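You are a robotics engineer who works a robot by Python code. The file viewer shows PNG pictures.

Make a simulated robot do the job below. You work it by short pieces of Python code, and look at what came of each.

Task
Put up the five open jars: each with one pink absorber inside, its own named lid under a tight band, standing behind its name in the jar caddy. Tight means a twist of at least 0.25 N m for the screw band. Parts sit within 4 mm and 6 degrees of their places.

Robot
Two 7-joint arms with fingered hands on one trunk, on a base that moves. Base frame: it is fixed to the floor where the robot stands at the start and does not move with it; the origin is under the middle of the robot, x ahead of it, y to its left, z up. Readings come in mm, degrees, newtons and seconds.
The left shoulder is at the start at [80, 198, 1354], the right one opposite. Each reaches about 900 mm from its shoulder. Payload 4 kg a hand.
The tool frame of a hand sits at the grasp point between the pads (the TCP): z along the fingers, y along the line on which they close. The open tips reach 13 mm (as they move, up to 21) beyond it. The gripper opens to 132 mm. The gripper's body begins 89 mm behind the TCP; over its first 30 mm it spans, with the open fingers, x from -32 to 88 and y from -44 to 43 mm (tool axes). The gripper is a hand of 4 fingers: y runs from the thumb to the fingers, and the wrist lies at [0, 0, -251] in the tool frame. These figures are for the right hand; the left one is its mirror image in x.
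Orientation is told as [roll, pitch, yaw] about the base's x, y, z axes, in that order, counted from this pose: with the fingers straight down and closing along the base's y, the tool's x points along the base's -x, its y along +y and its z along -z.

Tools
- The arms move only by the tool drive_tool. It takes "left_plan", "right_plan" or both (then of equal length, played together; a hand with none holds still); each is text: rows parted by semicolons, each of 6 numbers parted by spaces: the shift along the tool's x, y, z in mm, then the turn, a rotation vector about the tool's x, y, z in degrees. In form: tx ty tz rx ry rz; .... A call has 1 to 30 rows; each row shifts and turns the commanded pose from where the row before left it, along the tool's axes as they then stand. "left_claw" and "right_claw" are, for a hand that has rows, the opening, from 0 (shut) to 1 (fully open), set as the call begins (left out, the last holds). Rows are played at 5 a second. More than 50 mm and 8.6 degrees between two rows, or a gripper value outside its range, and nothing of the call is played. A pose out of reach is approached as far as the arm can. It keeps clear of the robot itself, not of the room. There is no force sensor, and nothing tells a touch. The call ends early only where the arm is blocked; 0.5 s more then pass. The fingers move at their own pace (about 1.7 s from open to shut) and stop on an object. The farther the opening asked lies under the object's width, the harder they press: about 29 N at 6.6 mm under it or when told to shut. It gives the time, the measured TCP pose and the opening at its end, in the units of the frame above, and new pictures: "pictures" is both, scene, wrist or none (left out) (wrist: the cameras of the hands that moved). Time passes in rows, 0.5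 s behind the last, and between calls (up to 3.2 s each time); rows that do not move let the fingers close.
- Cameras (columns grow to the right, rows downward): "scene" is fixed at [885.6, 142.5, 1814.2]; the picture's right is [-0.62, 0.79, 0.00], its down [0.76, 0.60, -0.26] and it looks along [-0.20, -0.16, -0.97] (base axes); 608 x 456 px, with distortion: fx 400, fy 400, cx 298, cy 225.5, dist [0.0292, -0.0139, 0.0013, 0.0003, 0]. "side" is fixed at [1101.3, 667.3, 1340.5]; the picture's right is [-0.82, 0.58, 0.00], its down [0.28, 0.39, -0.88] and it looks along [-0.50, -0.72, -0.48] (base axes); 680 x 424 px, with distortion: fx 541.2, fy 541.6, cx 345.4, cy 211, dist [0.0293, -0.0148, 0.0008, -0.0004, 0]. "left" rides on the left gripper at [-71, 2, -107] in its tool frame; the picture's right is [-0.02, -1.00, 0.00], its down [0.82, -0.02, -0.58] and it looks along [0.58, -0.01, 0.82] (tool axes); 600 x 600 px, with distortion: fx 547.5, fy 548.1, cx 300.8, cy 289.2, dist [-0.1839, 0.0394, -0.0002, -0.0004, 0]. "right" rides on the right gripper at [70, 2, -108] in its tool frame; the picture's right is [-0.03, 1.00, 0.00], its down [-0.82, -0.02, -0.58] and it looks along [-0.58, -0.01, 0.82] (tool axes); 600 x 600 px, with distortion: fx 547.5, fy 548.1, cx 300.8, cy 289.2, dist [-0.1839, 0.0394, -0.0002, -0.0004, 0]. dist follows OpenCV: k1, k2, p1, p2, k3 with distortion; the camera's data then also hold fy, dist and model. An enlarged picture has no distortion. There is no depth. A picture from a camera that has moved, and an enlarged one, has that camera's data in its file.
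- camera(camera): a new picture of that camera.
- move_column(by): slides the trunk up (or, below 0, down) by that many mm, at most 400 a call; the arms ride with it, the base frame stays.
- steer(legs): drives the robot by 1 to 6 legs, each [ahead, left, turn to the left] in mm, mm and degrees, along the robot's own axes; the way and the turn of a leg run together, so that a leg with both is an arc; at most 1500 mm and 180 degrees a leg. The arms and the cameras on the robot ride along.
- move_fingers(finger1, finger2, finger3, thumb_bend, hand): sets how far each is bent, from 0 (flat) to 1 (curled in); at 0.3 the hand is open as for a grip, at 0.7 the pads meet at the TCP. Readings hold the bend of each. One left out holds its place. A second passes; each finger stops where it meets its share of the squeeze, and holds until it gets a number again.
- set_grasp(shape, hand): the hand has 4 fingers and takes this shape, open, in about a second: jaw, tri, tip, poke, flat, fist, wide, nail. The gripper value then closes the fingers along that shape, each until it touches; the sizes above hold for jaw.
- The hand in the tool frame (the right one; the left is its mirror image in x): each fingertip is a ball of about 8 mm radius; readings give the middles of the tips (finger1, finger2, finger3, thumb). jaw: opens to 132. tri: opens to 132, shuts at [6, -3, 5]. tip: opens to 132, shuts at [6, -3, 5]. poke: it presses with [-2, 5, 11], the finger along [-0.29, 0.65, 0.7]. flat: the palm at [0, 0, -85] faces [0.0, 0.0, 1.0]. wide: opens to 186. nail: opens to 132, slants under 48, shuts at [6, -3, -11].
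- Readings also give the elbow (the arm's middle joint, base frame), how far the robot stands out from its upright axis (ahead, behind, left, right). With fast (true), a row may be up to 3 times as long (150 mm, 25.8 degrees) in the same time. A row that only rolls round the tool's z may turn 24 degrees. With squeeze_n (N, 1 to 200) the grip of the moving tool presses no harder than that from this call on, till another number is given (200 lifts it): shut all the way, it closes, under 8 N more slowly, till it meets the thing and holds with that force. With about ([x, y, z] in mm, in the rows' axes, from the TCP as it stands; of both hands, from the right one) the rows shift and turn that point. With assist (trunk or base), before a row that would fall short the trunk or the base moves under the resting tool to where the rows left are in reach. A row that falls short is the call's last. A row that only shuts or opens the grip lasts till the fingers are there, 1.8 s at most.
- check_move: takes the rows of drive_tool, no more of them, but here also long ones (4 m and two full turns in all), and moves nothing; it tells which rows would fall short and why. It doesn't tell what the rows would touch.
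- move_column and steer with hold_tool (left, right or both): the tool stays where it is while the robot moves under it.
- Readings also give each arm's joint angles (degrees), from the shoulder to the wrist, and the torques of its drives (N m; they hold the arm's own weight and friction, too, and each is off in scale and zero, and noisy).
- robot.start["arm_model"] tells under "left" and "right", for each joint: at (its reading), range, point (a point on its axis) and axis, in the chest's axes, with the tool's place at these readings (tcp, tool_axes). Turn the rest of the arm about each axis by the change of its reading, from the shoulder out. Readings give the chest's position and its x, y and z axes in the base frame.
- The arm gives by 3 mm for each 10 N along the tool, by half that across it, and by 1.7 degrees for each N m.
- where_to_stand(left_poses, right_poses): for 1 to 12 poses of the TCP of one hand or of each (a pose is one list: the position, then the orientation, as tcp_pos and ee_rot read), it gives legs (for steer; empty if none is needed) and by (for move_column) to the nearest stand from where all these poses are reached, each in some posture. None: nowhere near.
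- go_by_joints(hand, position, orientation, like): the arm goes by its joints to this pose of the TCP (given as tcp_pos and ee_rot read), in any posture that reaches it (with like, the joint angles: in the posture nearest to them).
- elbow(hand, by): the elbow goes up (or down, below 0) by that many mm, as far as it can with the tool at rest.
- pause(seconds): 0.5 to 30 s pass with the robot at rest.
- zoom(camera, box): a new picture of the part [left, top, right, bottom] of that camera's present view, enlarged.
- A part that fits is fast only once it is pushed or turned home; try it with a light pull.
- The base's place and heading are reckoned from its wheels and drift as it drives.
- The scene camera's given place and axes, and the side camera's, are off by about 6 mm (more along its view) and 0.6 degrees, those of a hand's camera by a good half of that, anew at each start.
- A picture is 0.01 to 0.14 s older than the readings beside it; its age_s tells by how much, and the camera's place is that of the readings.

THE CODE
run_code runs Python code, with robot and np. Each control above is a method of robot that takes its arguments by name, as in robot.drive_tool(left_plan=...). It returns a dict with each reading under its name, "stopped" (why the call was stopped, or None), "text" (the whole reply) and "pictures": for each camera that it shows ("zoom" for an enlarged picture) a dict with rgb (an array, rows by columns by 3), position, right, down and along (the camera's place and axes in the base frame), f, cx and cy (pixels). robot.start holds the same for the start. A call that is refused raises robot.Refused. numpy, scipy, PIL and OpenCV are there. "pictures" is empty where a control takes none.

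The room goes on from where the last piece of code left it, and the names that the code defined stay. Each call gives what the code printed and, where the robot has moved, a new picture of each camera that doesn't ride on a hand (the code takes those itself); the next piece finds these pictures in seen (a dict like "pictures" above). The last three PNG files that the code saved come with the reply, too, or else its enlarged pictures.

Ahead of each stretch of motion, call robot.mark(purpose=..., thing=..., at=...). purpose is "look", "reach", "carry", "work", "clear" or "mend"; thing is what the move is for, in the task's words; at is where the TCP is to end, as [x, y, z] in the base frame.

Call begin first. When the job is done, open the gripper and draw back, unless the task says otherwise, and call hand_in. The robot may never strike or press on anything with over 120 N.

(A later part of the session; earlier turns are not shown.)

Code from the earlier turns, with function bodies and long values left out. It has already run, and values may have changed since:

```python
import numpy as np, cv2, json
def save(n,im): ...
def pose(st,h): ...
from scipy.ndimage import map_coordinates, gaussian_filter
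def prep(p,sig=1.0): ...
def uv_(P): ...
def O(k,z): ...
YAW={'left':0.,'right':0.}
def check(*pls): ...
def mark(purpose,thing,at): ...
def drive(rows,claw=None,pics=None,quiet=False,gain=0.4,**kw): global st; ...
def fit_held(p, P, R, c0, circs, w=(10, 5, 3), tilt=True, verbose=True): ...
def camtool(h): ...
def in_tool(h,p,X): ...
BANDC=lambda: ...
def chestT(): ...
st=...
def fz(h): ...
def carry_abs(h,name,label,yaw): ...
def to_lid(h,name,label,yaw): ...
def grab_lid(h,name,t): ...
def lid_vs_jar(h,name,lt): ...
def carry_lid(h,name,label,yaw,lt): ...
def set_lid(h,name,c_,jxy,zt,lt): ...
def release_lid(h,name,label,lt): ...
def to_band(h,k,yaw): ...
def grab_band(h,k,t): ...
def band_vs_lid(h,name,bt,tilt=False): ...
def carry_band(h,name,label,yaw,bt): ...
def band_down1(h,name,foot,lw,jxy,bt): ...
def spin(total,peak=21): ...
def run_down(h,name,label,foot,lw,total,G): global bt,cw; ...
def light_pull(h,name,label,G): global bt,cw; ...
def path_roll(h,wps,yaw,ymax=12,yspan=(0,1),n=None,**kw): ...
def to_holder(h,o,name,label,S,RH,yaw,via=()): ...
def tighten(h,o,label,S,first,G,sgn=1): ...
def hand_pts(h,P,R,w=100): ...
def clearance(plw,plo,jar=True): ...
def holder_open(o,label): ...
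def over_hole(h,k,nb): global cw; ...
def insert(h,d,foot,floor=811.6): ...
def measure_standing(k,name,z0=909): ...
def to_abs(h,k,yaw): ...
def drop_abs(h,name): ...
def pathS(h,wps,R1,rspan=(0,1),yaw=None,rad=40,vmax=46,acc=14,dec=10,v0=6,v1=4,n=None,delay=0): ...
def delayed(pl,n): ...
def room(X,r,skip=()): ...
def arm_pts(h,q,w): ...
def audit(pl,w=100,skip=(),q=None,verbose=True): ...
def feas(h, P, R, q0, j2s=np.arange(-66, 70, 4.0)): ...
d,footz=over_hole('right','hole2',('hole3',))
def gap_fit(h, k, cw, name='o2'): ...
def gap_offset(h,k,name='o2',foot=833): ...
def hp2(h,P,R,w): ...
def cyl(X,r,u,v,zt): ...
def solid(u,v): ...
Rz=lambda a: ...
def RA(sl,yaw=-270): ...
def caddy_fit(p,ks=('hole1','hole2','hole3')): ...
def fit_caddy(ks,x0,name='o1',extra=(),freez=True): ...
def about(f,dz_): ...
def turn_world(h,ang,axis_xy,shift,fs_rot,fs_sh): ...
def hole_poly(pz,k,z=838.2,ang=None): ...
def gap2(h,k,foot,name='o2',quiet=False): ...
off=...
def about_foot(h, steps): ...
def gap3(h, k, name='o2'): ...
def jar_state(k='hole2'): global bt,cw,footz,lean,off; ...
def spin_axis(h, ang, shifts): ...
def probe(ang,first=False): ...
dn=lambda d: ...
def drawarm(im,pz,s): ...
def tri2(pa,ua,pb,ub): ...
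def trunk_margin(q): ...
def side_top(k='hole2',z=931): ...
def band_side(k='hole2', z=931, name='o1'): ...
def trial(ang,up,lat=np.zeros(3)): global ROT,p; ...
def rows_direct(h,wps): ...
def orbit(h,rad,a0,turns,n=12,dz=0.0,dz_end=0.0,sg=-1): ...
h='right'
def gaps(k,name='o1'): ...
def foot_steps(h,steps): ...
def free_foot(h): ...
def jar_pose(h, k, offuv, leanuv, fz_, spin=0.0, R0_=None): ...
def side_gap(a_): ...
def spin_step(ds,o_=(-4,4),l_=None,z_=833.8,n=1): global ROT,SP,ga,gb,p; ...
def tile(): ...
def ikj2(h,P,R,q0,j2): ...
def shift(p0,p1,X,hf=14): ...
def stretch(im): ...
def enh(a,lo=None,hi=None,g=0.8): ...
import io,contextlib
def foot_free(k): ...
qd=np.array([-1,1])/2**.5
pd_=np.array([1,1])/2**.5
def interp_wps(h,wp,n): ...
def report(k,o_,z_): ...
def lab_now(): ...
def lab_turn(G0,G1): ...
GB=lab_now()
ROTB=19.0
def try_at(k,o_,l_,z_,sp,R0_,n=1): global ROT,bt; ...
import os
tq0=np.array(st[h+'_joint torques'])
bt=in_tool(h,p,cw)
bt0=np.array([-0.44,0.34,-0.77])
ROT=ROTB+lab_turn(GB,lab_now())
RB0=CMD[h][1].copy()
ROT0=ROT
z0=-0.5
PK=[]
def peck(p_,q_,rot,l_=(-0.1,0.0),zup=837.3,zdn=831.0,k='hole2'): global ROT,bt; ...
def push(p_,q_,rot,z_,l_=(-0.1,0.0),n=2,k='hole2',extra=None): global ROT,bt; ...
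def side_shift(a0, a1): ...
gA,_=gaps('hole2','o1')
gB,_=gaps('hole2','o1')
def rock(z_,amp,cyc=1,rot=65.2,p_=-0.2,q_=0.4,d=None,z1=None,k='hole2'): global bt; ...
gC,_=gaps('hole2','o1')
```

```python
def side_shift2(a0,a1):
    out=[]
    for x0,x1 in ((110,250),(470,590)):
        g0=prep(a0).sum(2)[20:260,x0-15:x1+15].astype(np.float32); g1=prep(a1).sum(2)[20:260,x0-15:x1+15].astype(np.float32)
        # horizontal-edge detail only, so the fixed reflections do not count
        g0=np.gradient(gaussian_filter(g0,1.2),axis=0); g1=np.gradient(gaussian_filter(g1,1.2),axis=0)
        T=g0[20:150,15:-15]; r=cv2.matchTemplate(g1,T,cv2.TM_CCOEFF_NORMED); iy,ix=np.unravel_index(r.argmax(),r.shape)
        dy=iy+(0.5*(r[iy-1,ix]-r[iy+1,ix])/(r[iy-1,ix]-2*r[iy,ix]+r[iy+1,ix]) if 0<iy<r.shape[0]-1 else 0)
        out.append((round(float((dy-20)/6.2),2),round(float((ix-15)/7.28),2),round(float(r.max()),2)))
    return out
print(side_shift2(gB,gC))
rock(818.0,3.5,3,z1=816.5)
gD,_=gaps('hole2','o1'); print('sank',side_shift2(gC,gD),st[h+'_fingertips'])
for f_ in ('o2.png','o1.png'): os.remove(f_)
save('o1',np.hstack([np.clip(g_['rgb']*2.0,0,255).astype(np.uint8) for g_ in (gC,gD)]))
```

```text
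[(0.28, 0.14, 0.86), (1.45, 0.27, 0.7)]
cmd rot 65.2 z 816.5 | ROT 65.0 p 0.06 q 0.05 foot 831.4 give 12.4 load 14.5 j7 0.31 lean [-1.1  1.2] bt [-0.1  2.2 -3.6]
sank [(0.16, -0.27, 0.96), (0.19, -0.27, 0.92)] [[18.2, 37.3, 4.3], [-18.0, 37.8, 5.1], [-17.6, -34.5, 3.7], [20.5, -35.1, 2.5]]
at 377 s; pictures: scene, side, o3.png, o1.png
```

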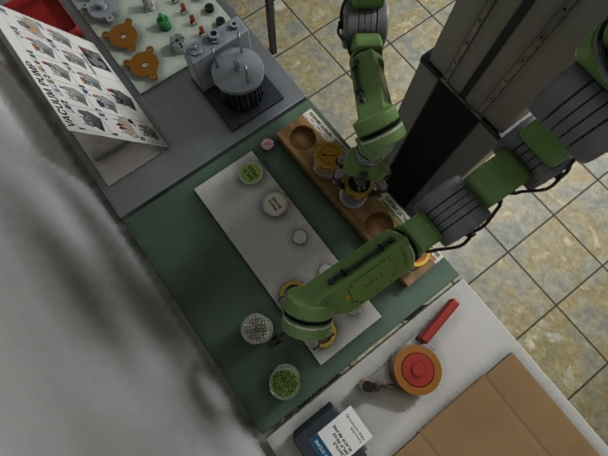

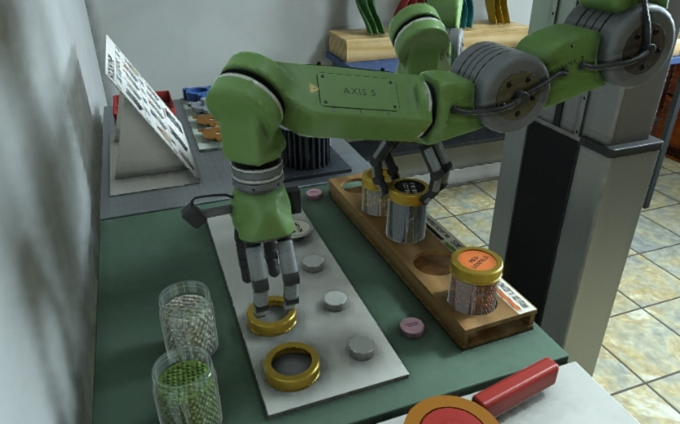

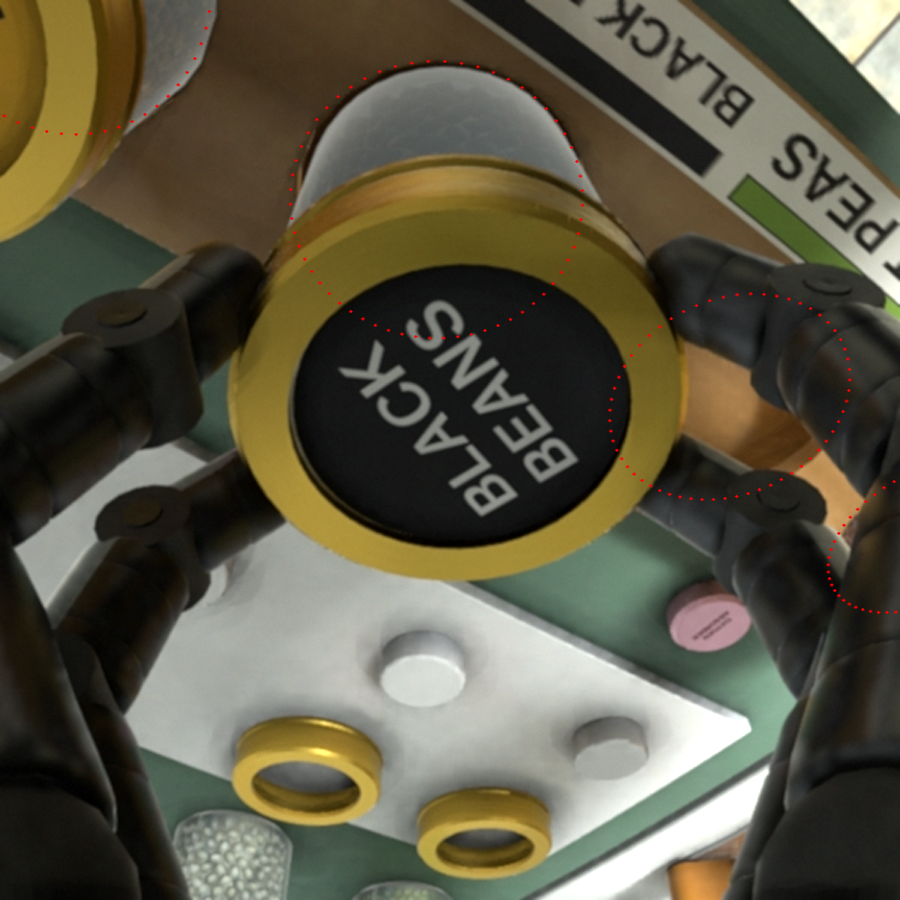

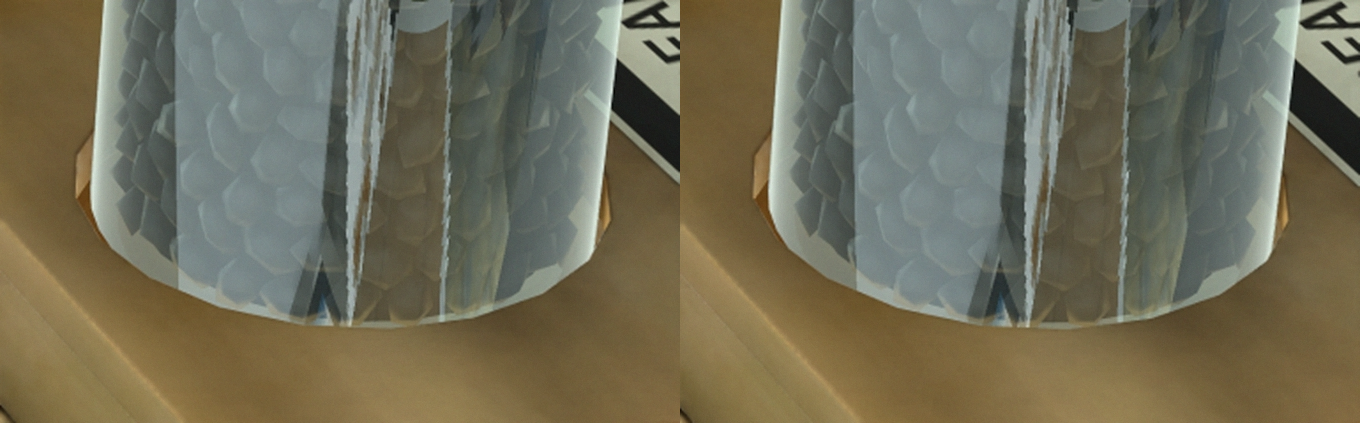

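```python
bt0=np.array([-0.2,1.2,-2.6])
def plan_pose(p_,q_,rot,z_,l_,k='hole2'):
    global bt
    b_=bt; bt=bt0; wp=jar_pose(h,k,p_*pd_+q_*qd,l_,z_,rot-ROT0,RB0); bt=b_; return wp
for L_ in (5,9,-5,-9):
    wp=plan_pose(-0.2,0.5,65.0,828,L_*qd); pl=dict(h=h,wps=interp_wps(h,wp,3),yaw=YAW[h])
    qs=audit(pl); print(L_,trunk_margin(qs[-1]),check(pl))
mark('work','tip the black bean jar into its hole',O('hole2',908))
push(-0.2,0.5,65.0,827.5,l_=5.5*qd,n=4)
gE,_=gaps('hole2','o1'); print('sank',side_shift2(gD,gE))
os.remove('o3.png')
```

```text
right n 3 end q [-59. -47.  64.  95. 115. 147.  51.] err 0.0 {'hole1': (5, 0), 'caddy': (62, 0)}
5 105 every row is in reach
right n 3 end q [-64. -47.  65.  92. 110. 148.  53.] err 0.0 {'hole1': (6, 0), 'caddy': (60, 0)}
9 106 every row is in reach
right n 3 end q [-46. -48.  62.  98. 128. 145.  43.] err 0.0 {'hole1': (1, 2), 'caddy': (62, 0)}
-5 97 every row is in reach
right n 3 end q [-40. -48.  61.  97. 132. 145.  38.] err 0.0 {'hole1': (-1, 2), 'caddy': (60, 1)}
-9 91 every row is in reach
cmd rot 65.0 z 827.5 | ROT -148.4 p -1.04 q -0.45 foot 836.1 give 3.6 load 3.0 j7 0.40 lean [-6.   5.1] bt [ 2.3  2.9 -8.7]
sank [(-0.54, 1.1, 0.52), (2.95, 1.1, 0.53)]
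at 378 s; pictures: scene, side, o2.png, o1.png
```

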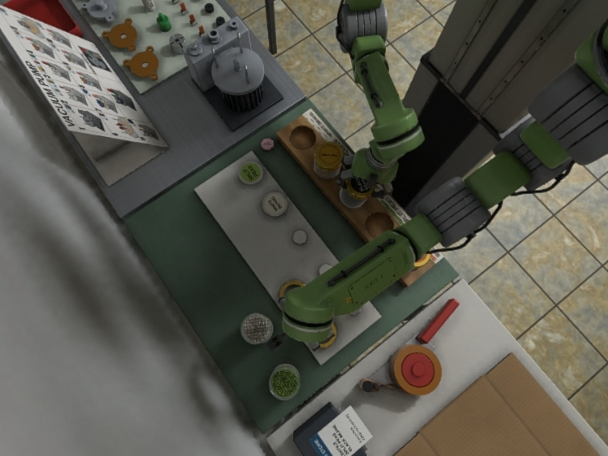

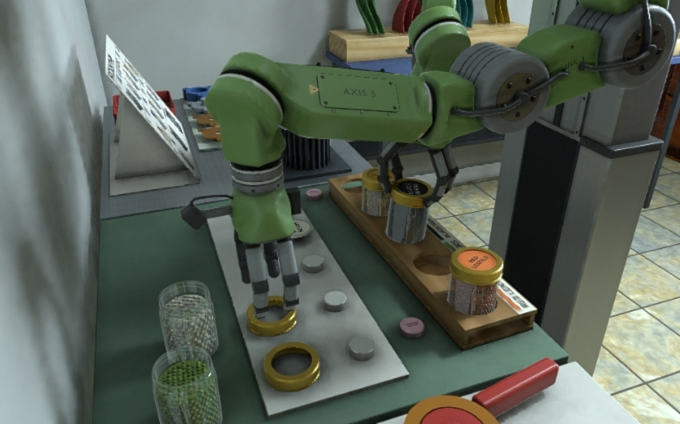

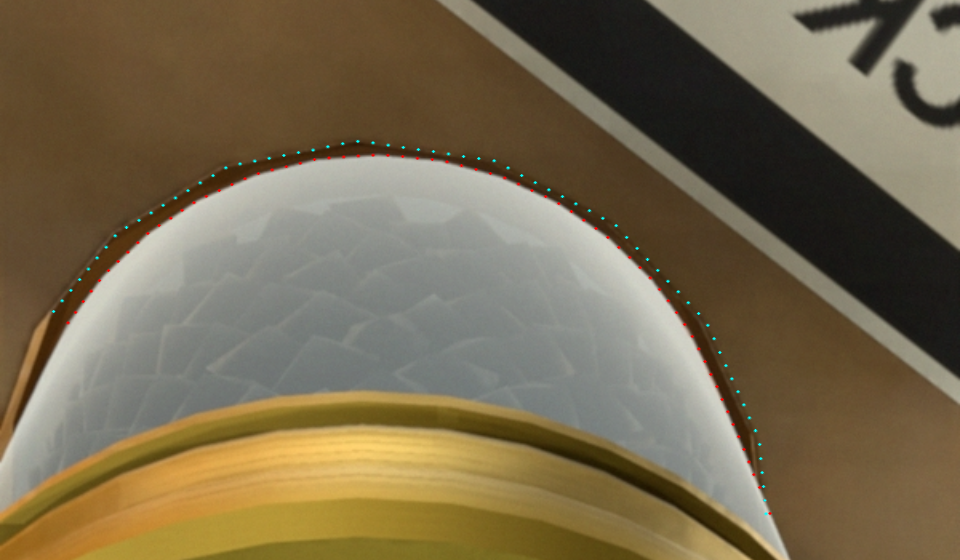

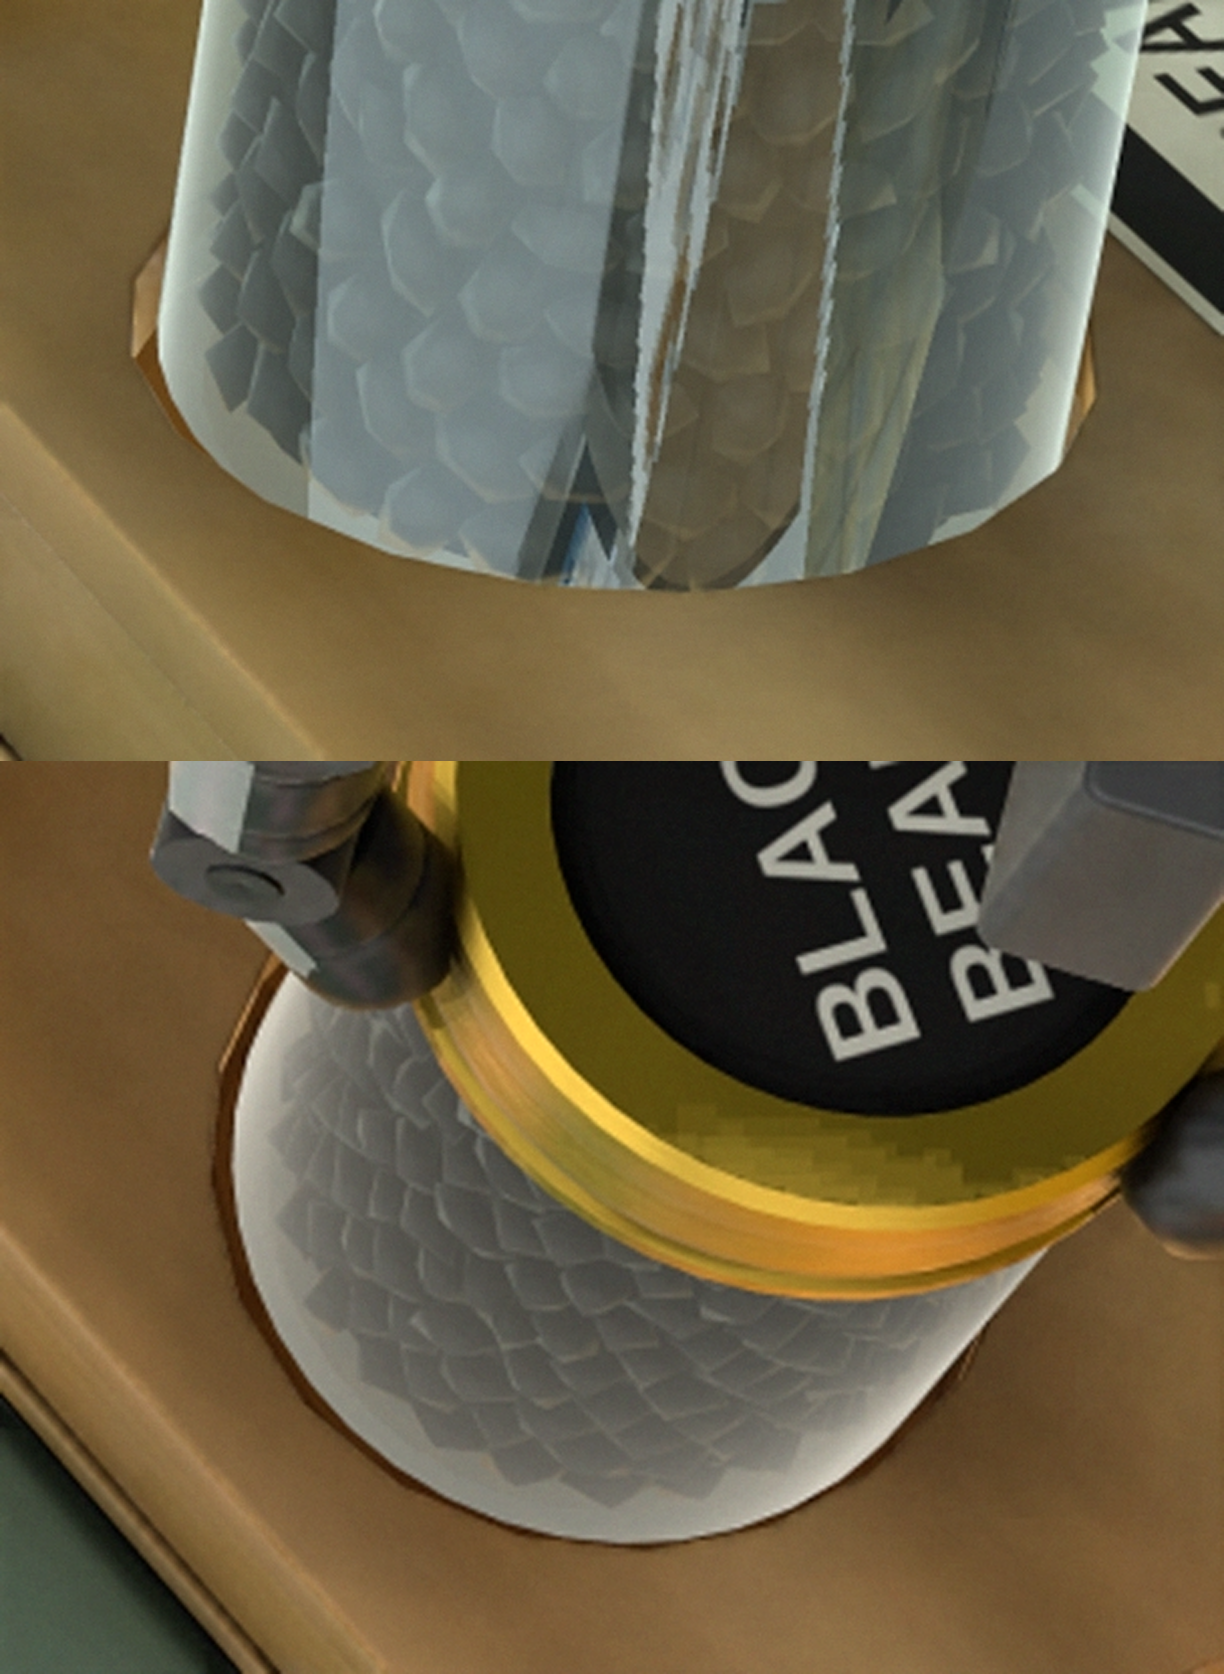

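```python
p=st['pictures'][h]; P,R=pose(st,h); camtool(h)
for g_ in ([-0.2,0.5,-2.5],[-0.2,-1.5,-2.5],[-0.2,3.5,-2.5]):
    ct,nt,cw,im=fit_held(p,P,R,P+R@np.array(g_),BANDC(),w=(14,10,6,3)); print(in_tool(h,p,cw))
    if abs(in_tool(h,p,cw)[2]+2.5)<2: break
save('o1',im); print(st[h+'_fingertips'])
```

```text
held: centre in tool [-1.34 -2.19  4.95] tilt in tool (deg) [-3.72 -6.86] world [522.22  48.44 921.49] world tilt [ 3.29 -0.55] med px 0.27 n 71
[-2.46  0.36  4.75]
held: centre in tool [ 0.93 -3.28 -2.2 ] tilt in tool (deg) [-0.21 -0.2 ] world [520.2   47.1  928.67] world tilt [-2.53  4.25] med px 0.21 n 92
[-0.2  -0.74 -2.4 ]
[[17.7, 34.8, 4.0], [-17.9, 35.1, 4.5], [-18.6, -37.9, 5.7], [20.0, -38.8, 4.8]]
at 378 s; pictures: o1.png
```

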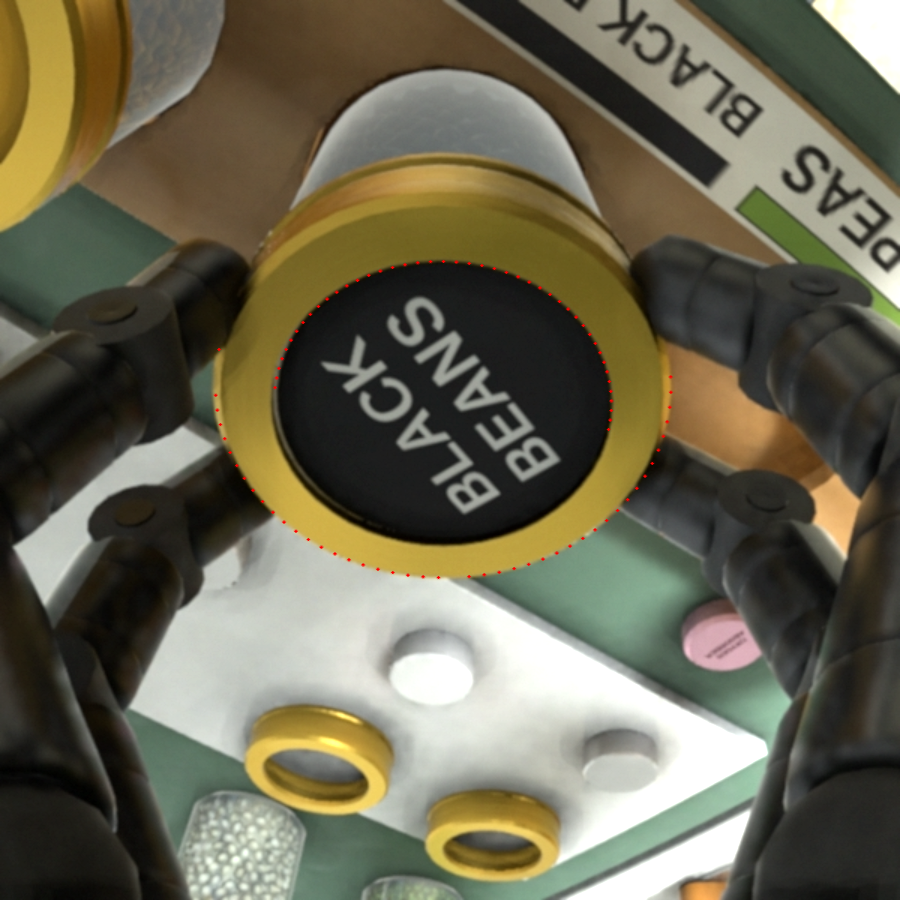

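```python
def refit_bt():
    global bt
    p=st['pictures'][h]; P,R=pose(st,h); camtool(h); best=None
    ft=np.array(st[h+'_fingertips']).mean(0)
    for dz in (0,-2,2):
        for dy in (0,-1.5,1.5):
            buf=io.StringIO()
            with contextlib.redirect_stdout(buf): ct,nt,cw_,im=fit_held(p,P,R,P+R@np.array([ft[0]*0.5,ft[1]+0.8+dy,bt0[2]+dz]),BANDC(),w=(12,8,5,3))
            t=buf.getvalue().split(); n=int(t[-1]); med=float(t[-3]); sc=n-60*med
            if best is None or sc>best[0]: best=(sc,in_tool(h,p,cw_),n,med)
            if n>=86 and med<0.35: bt=best[1]; return
    bt=best[1]; print('weak fit',best)
def push(p_,q_,rot,z_,l_=(-0.1,0.0),n=2,k='hole2',extra=None):
    global bt,ROT
    wp=plan_pose(p_,q_,rot,z_,l_,k)
    drive({h:rows_direct(h,(extra or [])+([wp] if extra else interp_wps(h,wp,n)))},pics='wrist',gain=0,quiet=True); assert not st['stopped']
    refit_bt()
    with contextlib.redirect_stdout(io.StringIO()): jar_state(k)
    ROT=ROTB+lab_turn(GB,lab_now()); o=uv_(off); load=tq0[2]-st[h+'_joint torques'][2]; L=np.degrees(uv_(lean))
    PK.append((round(ROT,1),round(o@pd_,2),round(o@qd,2),round(footz,1),round(load,1)))
    print('cmd rot %.1f z %.1f | ROT %.1f p %.2f q %.2f foot %.1f give %.1f load %.1f j7 %.2f lean p,q %.1f %.1f'%(rot,z_,ROT,o@pd_,o@qd,footz,fz(h)-z0,load,st[h+'_joint torques'][6],L@pd_,L@qd),'bt',bt.round(1))
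bt0=np.array([-0.2,0.3,-2.4])
push(-0.2,4.0,65.0,825.5,l_=8.0*qd,n=3)
gF,_=gaps('hole2','o1'); print('sank',side_shift2(gE,gF))
os.remove('o3.png')
```

```text
cmd rot 65.0 z 825.5 | ROT 66.4 p -0.02 q -0.84 foot 828.2 give 3.7 load 2.4 j7 0.26 lean p,q -0.2 9.5 bt [-0.1 -0.9 -2.6]
sank [(0.33, 0.96, 0.49), (3.92, 1.24, 0.32)]
at 379 s; pictures: scene, side, o2.png, o1.png
```

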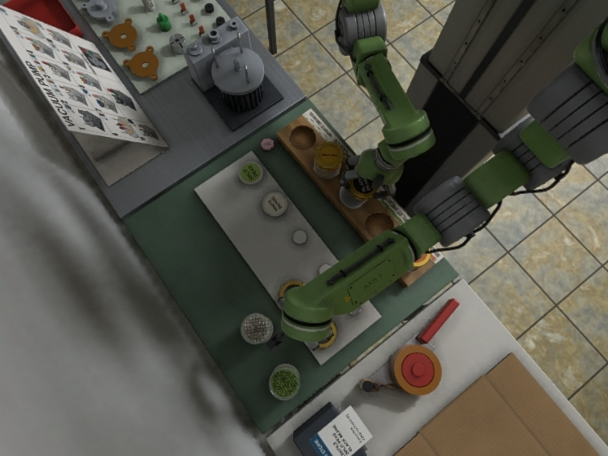

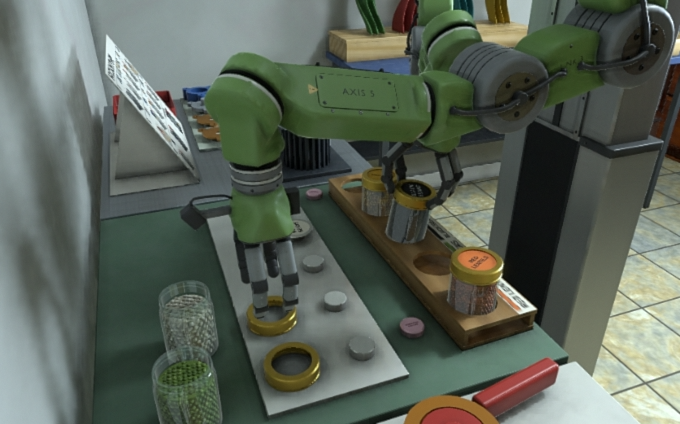

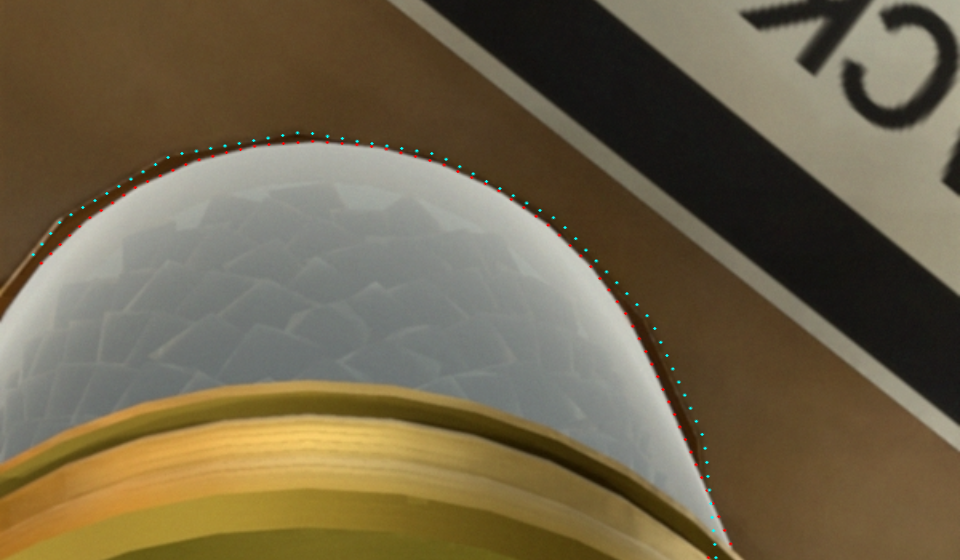

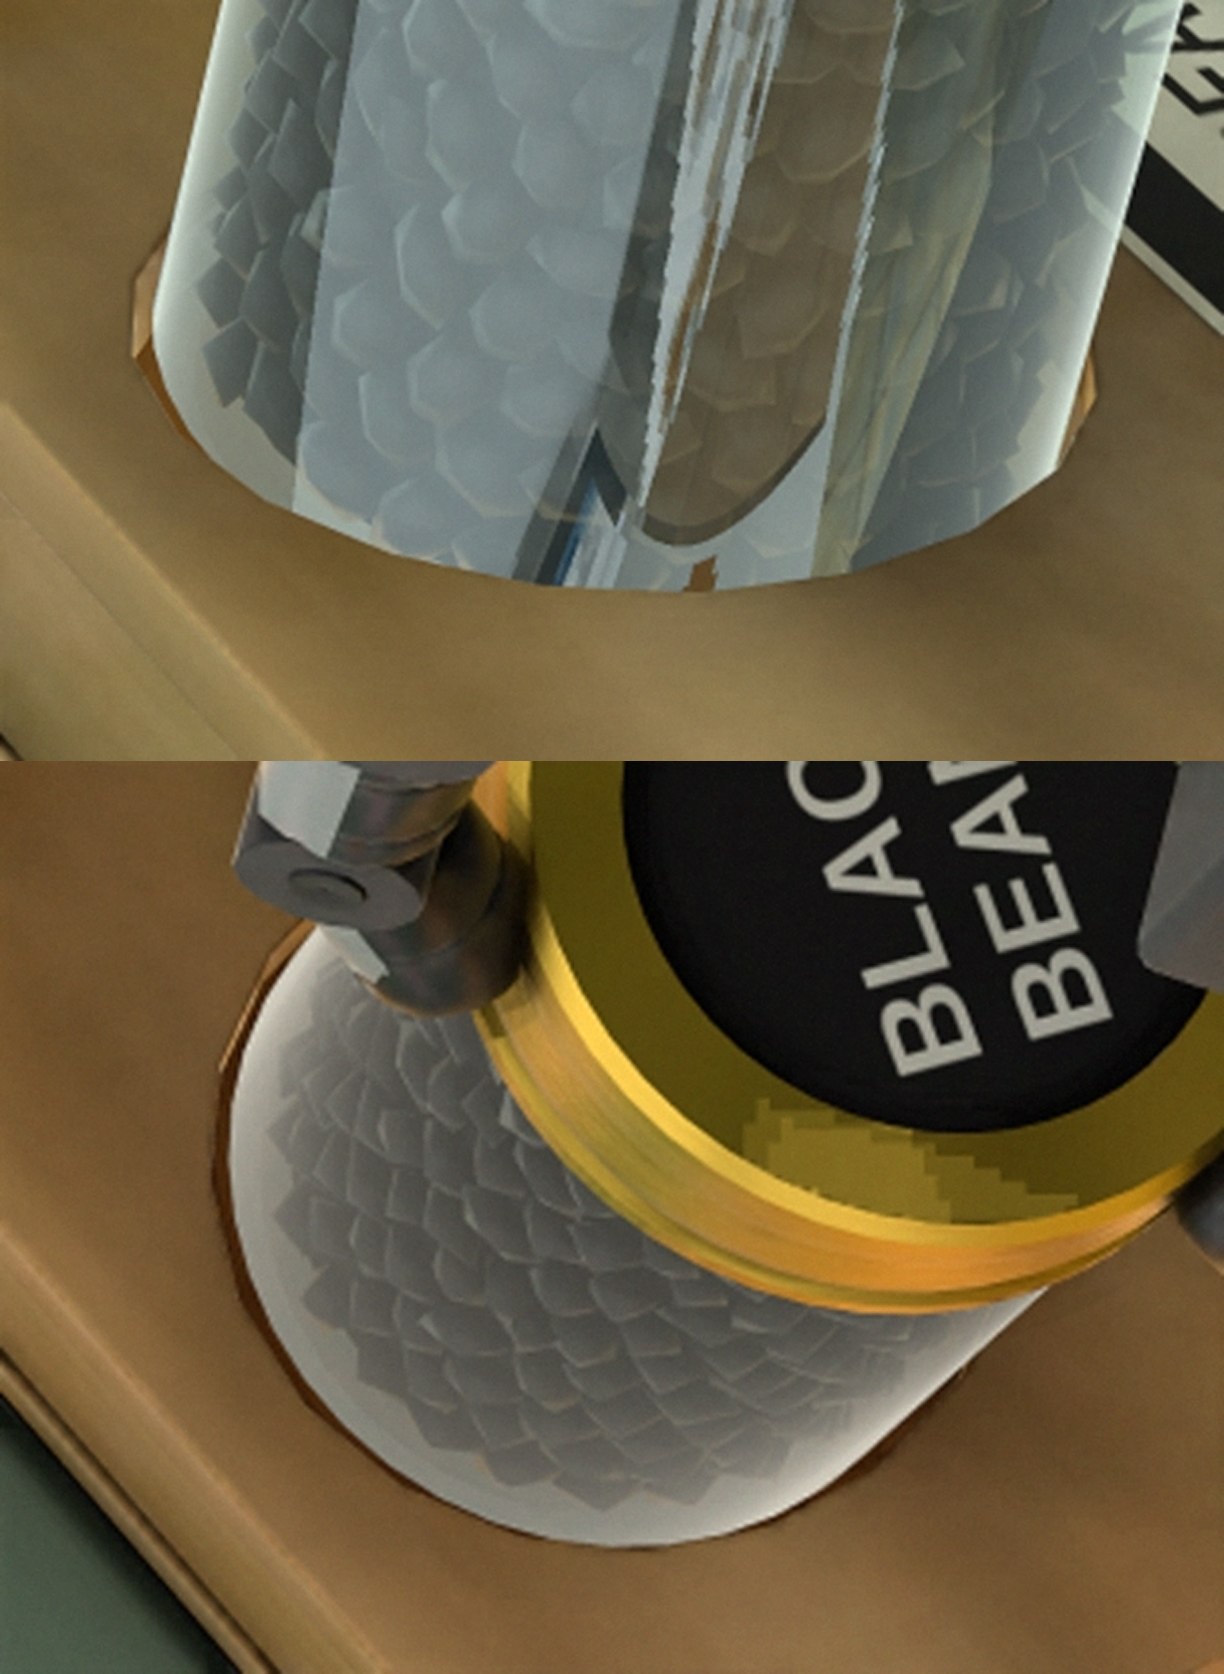

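```python
bt0=np.array([-0.2,0.3,-2.4])
ex=[plan_pose(-0.2,q_,65.0,z_,L_*qd) for q_,z_,L_ in ((2,830.5,6.5),(0.5,834,3.5),(0.3,835.5,0),(0,834,-3),(-1,831,-5.5),(-2.5,828,-7.2))]
push(-0.2,-3.5,65.0,826.0,l_=-8.0*qd,extra=ex)
gG,_=gaps('hole2','o1')
os.remove('o2.png')
```

```text
cmd rot 65.0 z 826.0 | ROT 62.2 p -0.31 q 0.33 foot 829.1 give 4.2 load 3.5 j7 0.23 lean p,q 0.1 -9.7 bt [-0.1 -0.2 -2.6]
at 381 s; pictures: scene, side, o3.png, o1.png
```

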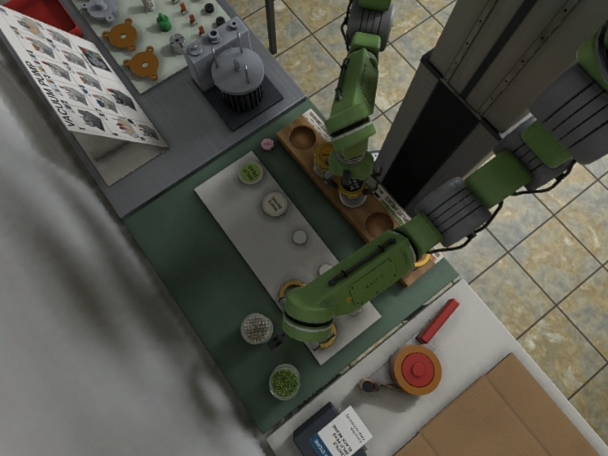

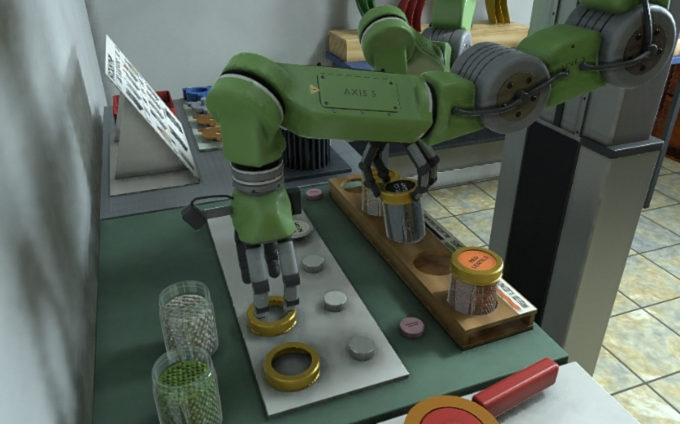

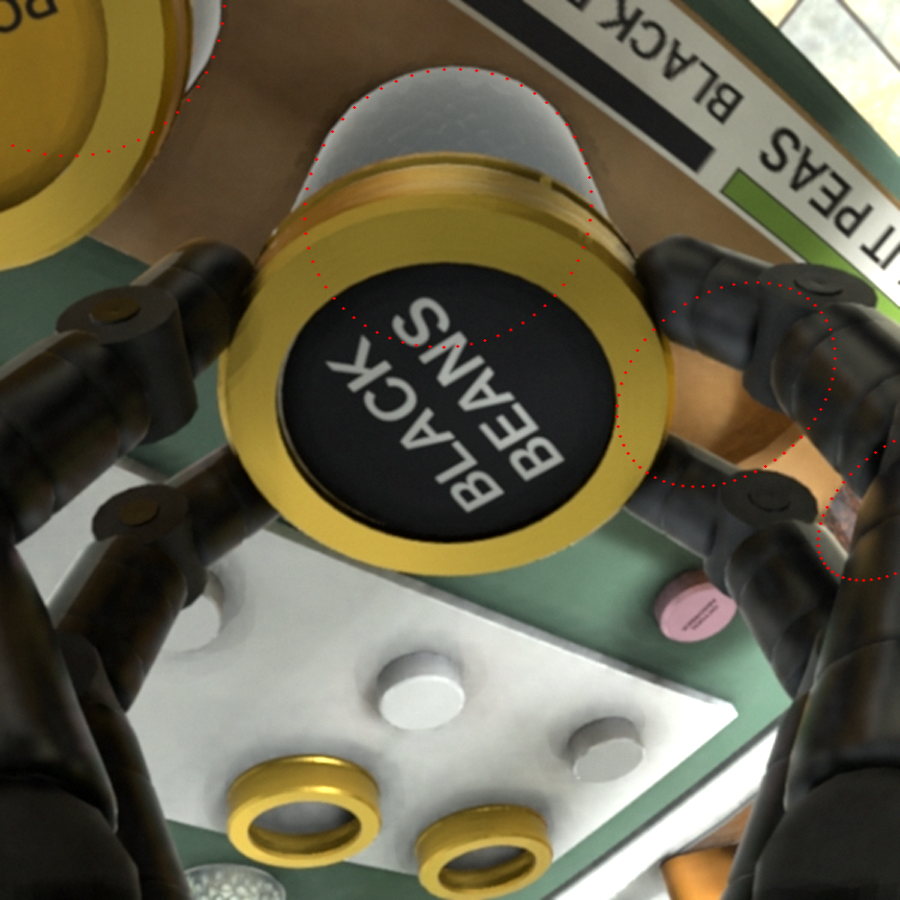

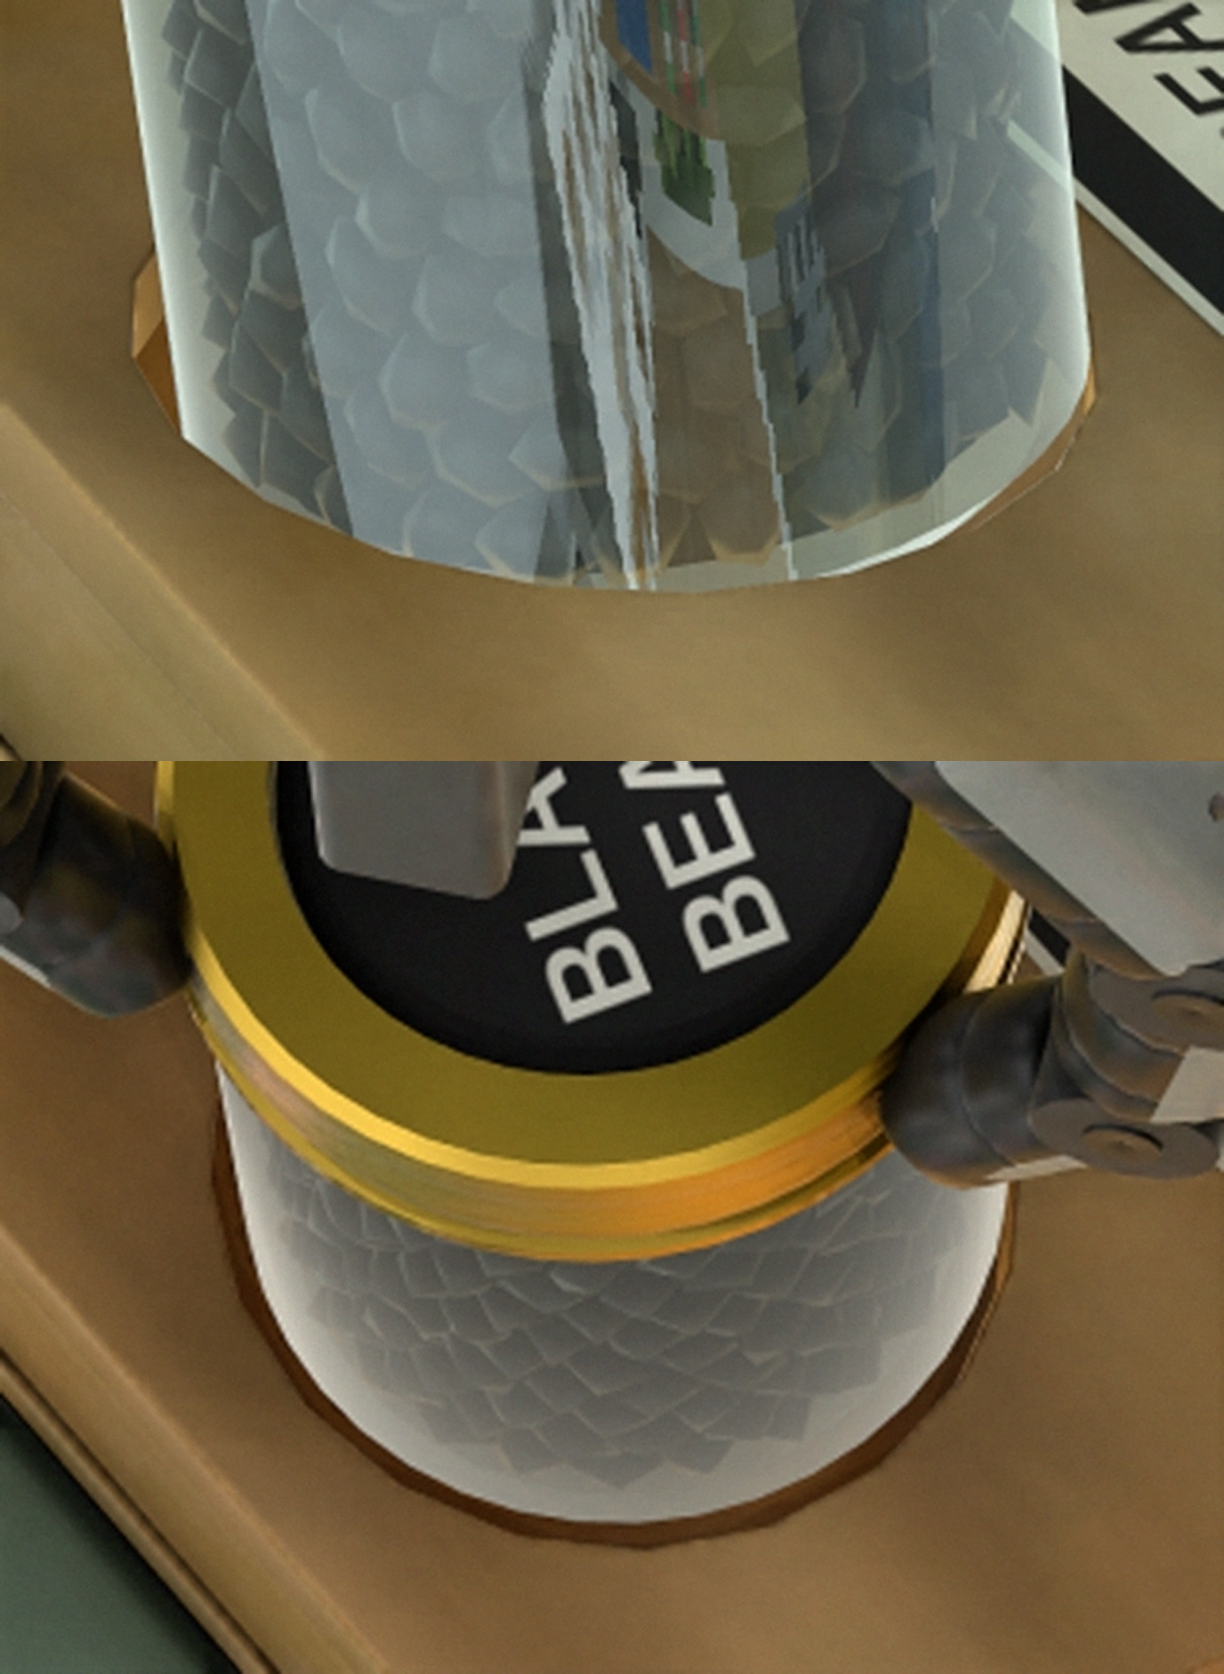

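```python
ex=[plan_pose(-0.4,q_,65.0,z_,L_*qd) for q_,z_,L_ in ((-2,821,-7.5),(-0.5,817,-6.5),(0.5,815.5,-4.5),(0.5,815,-2.5),(0.5,814.5,-0.5),(0.5,814,1.5),(0.5,813.5,3.5),(0.5,813,5))]
push(-0.4,0.5,65.0,813.0,l_=5.0*qd,extra=ex)
gH,_=gaps('hole2','o1'); print(side_shift2(gD,gH),st[h+'_fingertips'])
os.remove('o2.png')
```

```text
cmd rot 65.0 z 813.0 | ROT 64.0 p -0.77 q 0.08 foot 830.4 give 12.4 load 15.3 j7 0.48 lean p,q 2.1 -2.6 bt [-0.9 -8.1 -6.8]
[(1.28, -0.96, 0.51), (-2.1, -1.79, 0.46)] [[17.4, 28.5, 0.9], [-18.6, 29.0, 2.1], [-17.9, -44.1, 4.9], [20.0, -42.4, 4.3]]
at 383 s; pictures: scene, side, o3.png, o1.png
```

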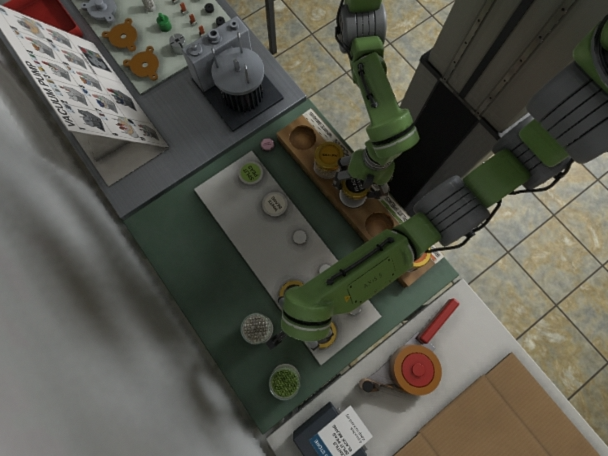

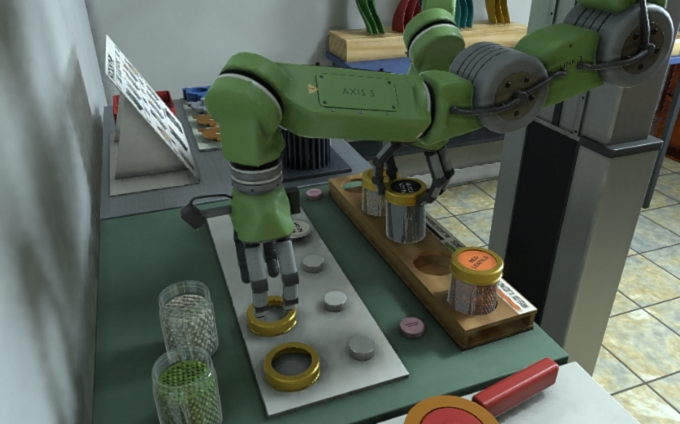

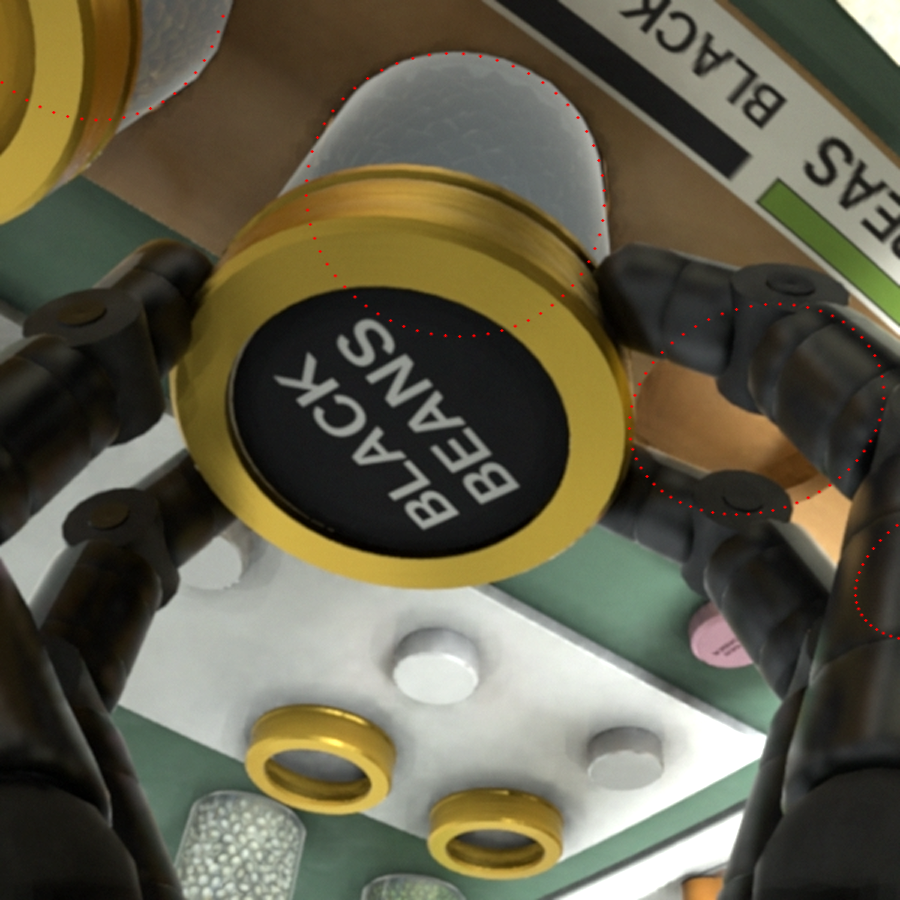

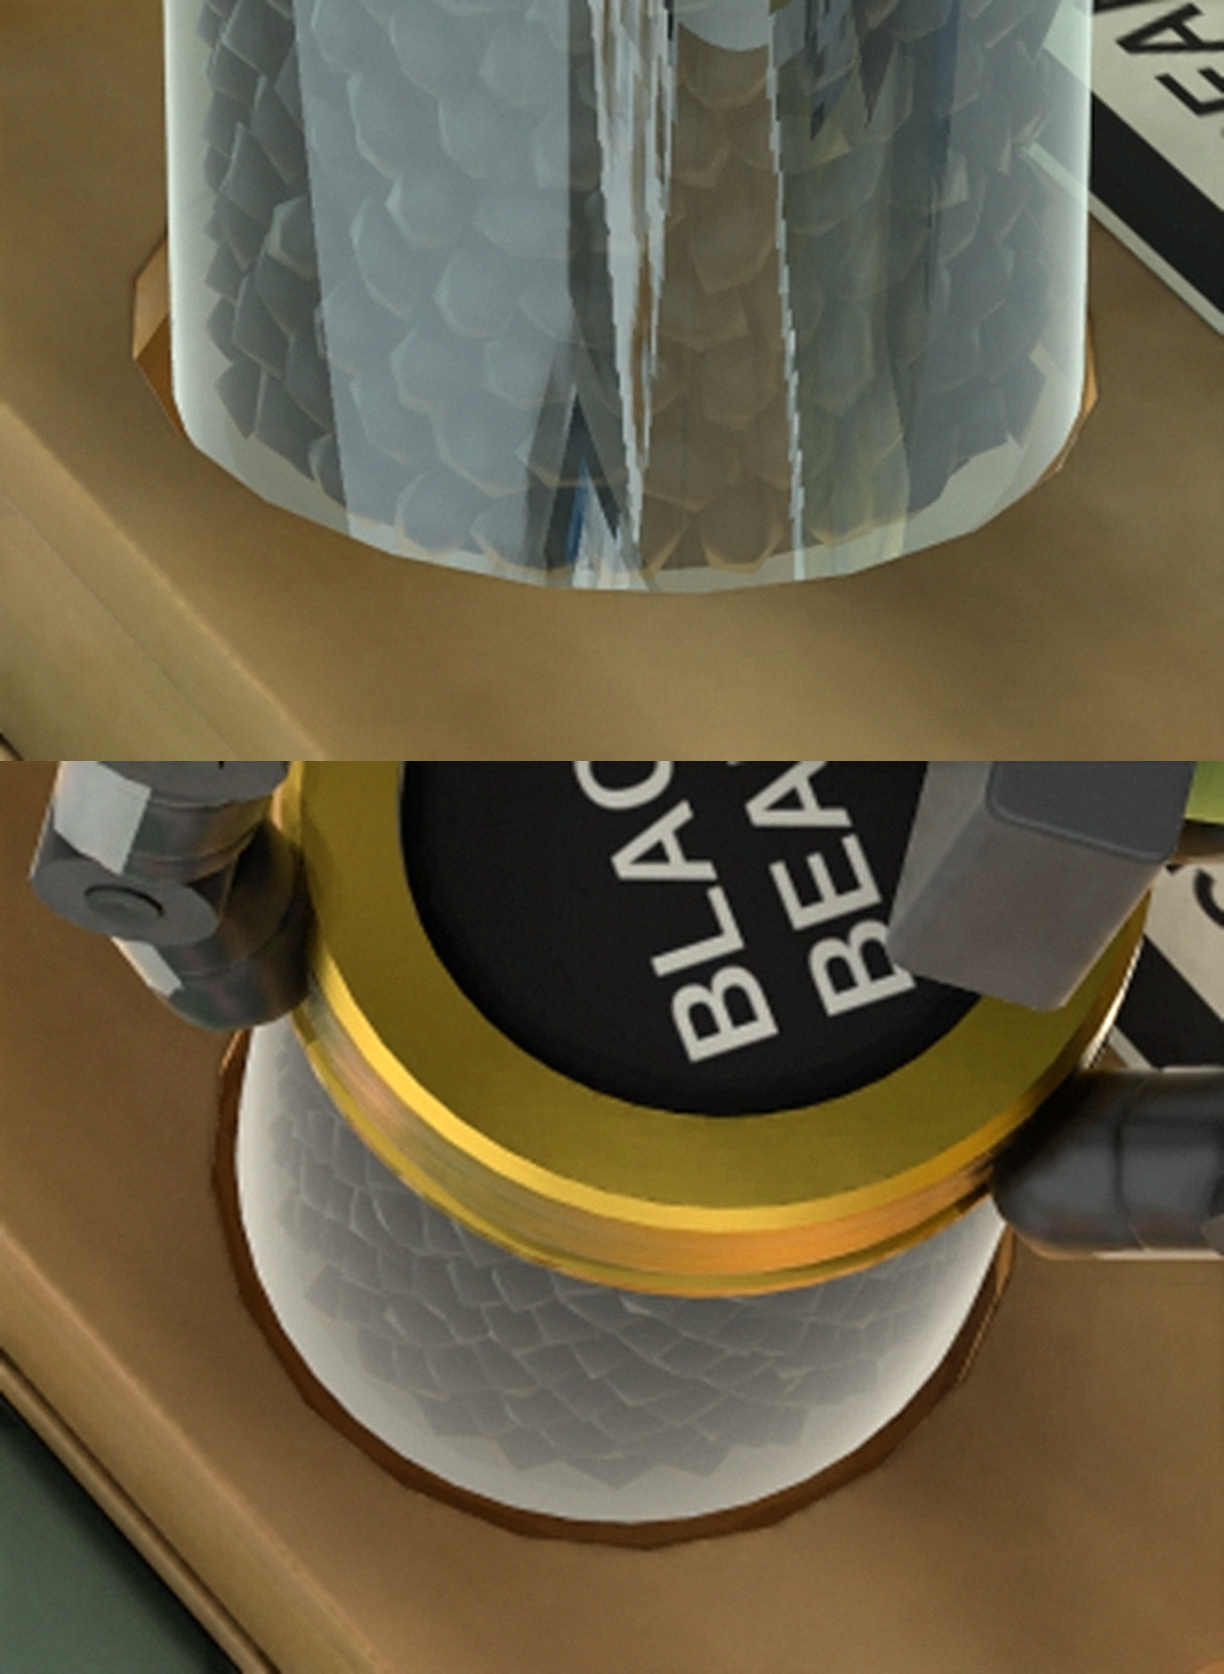

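```python
mark('mend','black bean jar stood upright in the mouth of its hole',O('hole2',930))
bt0=np.array([-0.3,0.0,-4.3])
ex=[plan_pose(-0.3,q_,64.7,z_,np.array([-0.3,-0.3])+L_*qd) for q_,z_,L_ in ((0.5,819,3.5),(0.5,825,2.2),(0.5,828,1.0))]
push(-0.3,0.5,64.7,828.5,l_=np.array([-0.3,-0.3])+0.3*qd,extra=ex)
gI,_=gaps('hole2','o1'); print(st[h+'_fingertips'])
os.remove('o2.png')
```

```text
cmd rot 64.7 z 828.5 | ROT 63.7 p -0.95 q 0.17 foot 831.4 give 3.2 load 2.9 j7 0.42 lean p,q 1.5 -2.9 bt [-0.7 -4.  -4.6]
[[18.4, 31.2, 3.5], [-18.0, 31.8, 3.7], [-17.8, -41.1, 5.3], [20.2, -39.2, 4.9]]
at 384 s; pictures: scene, side, o3.png, o1.png
```

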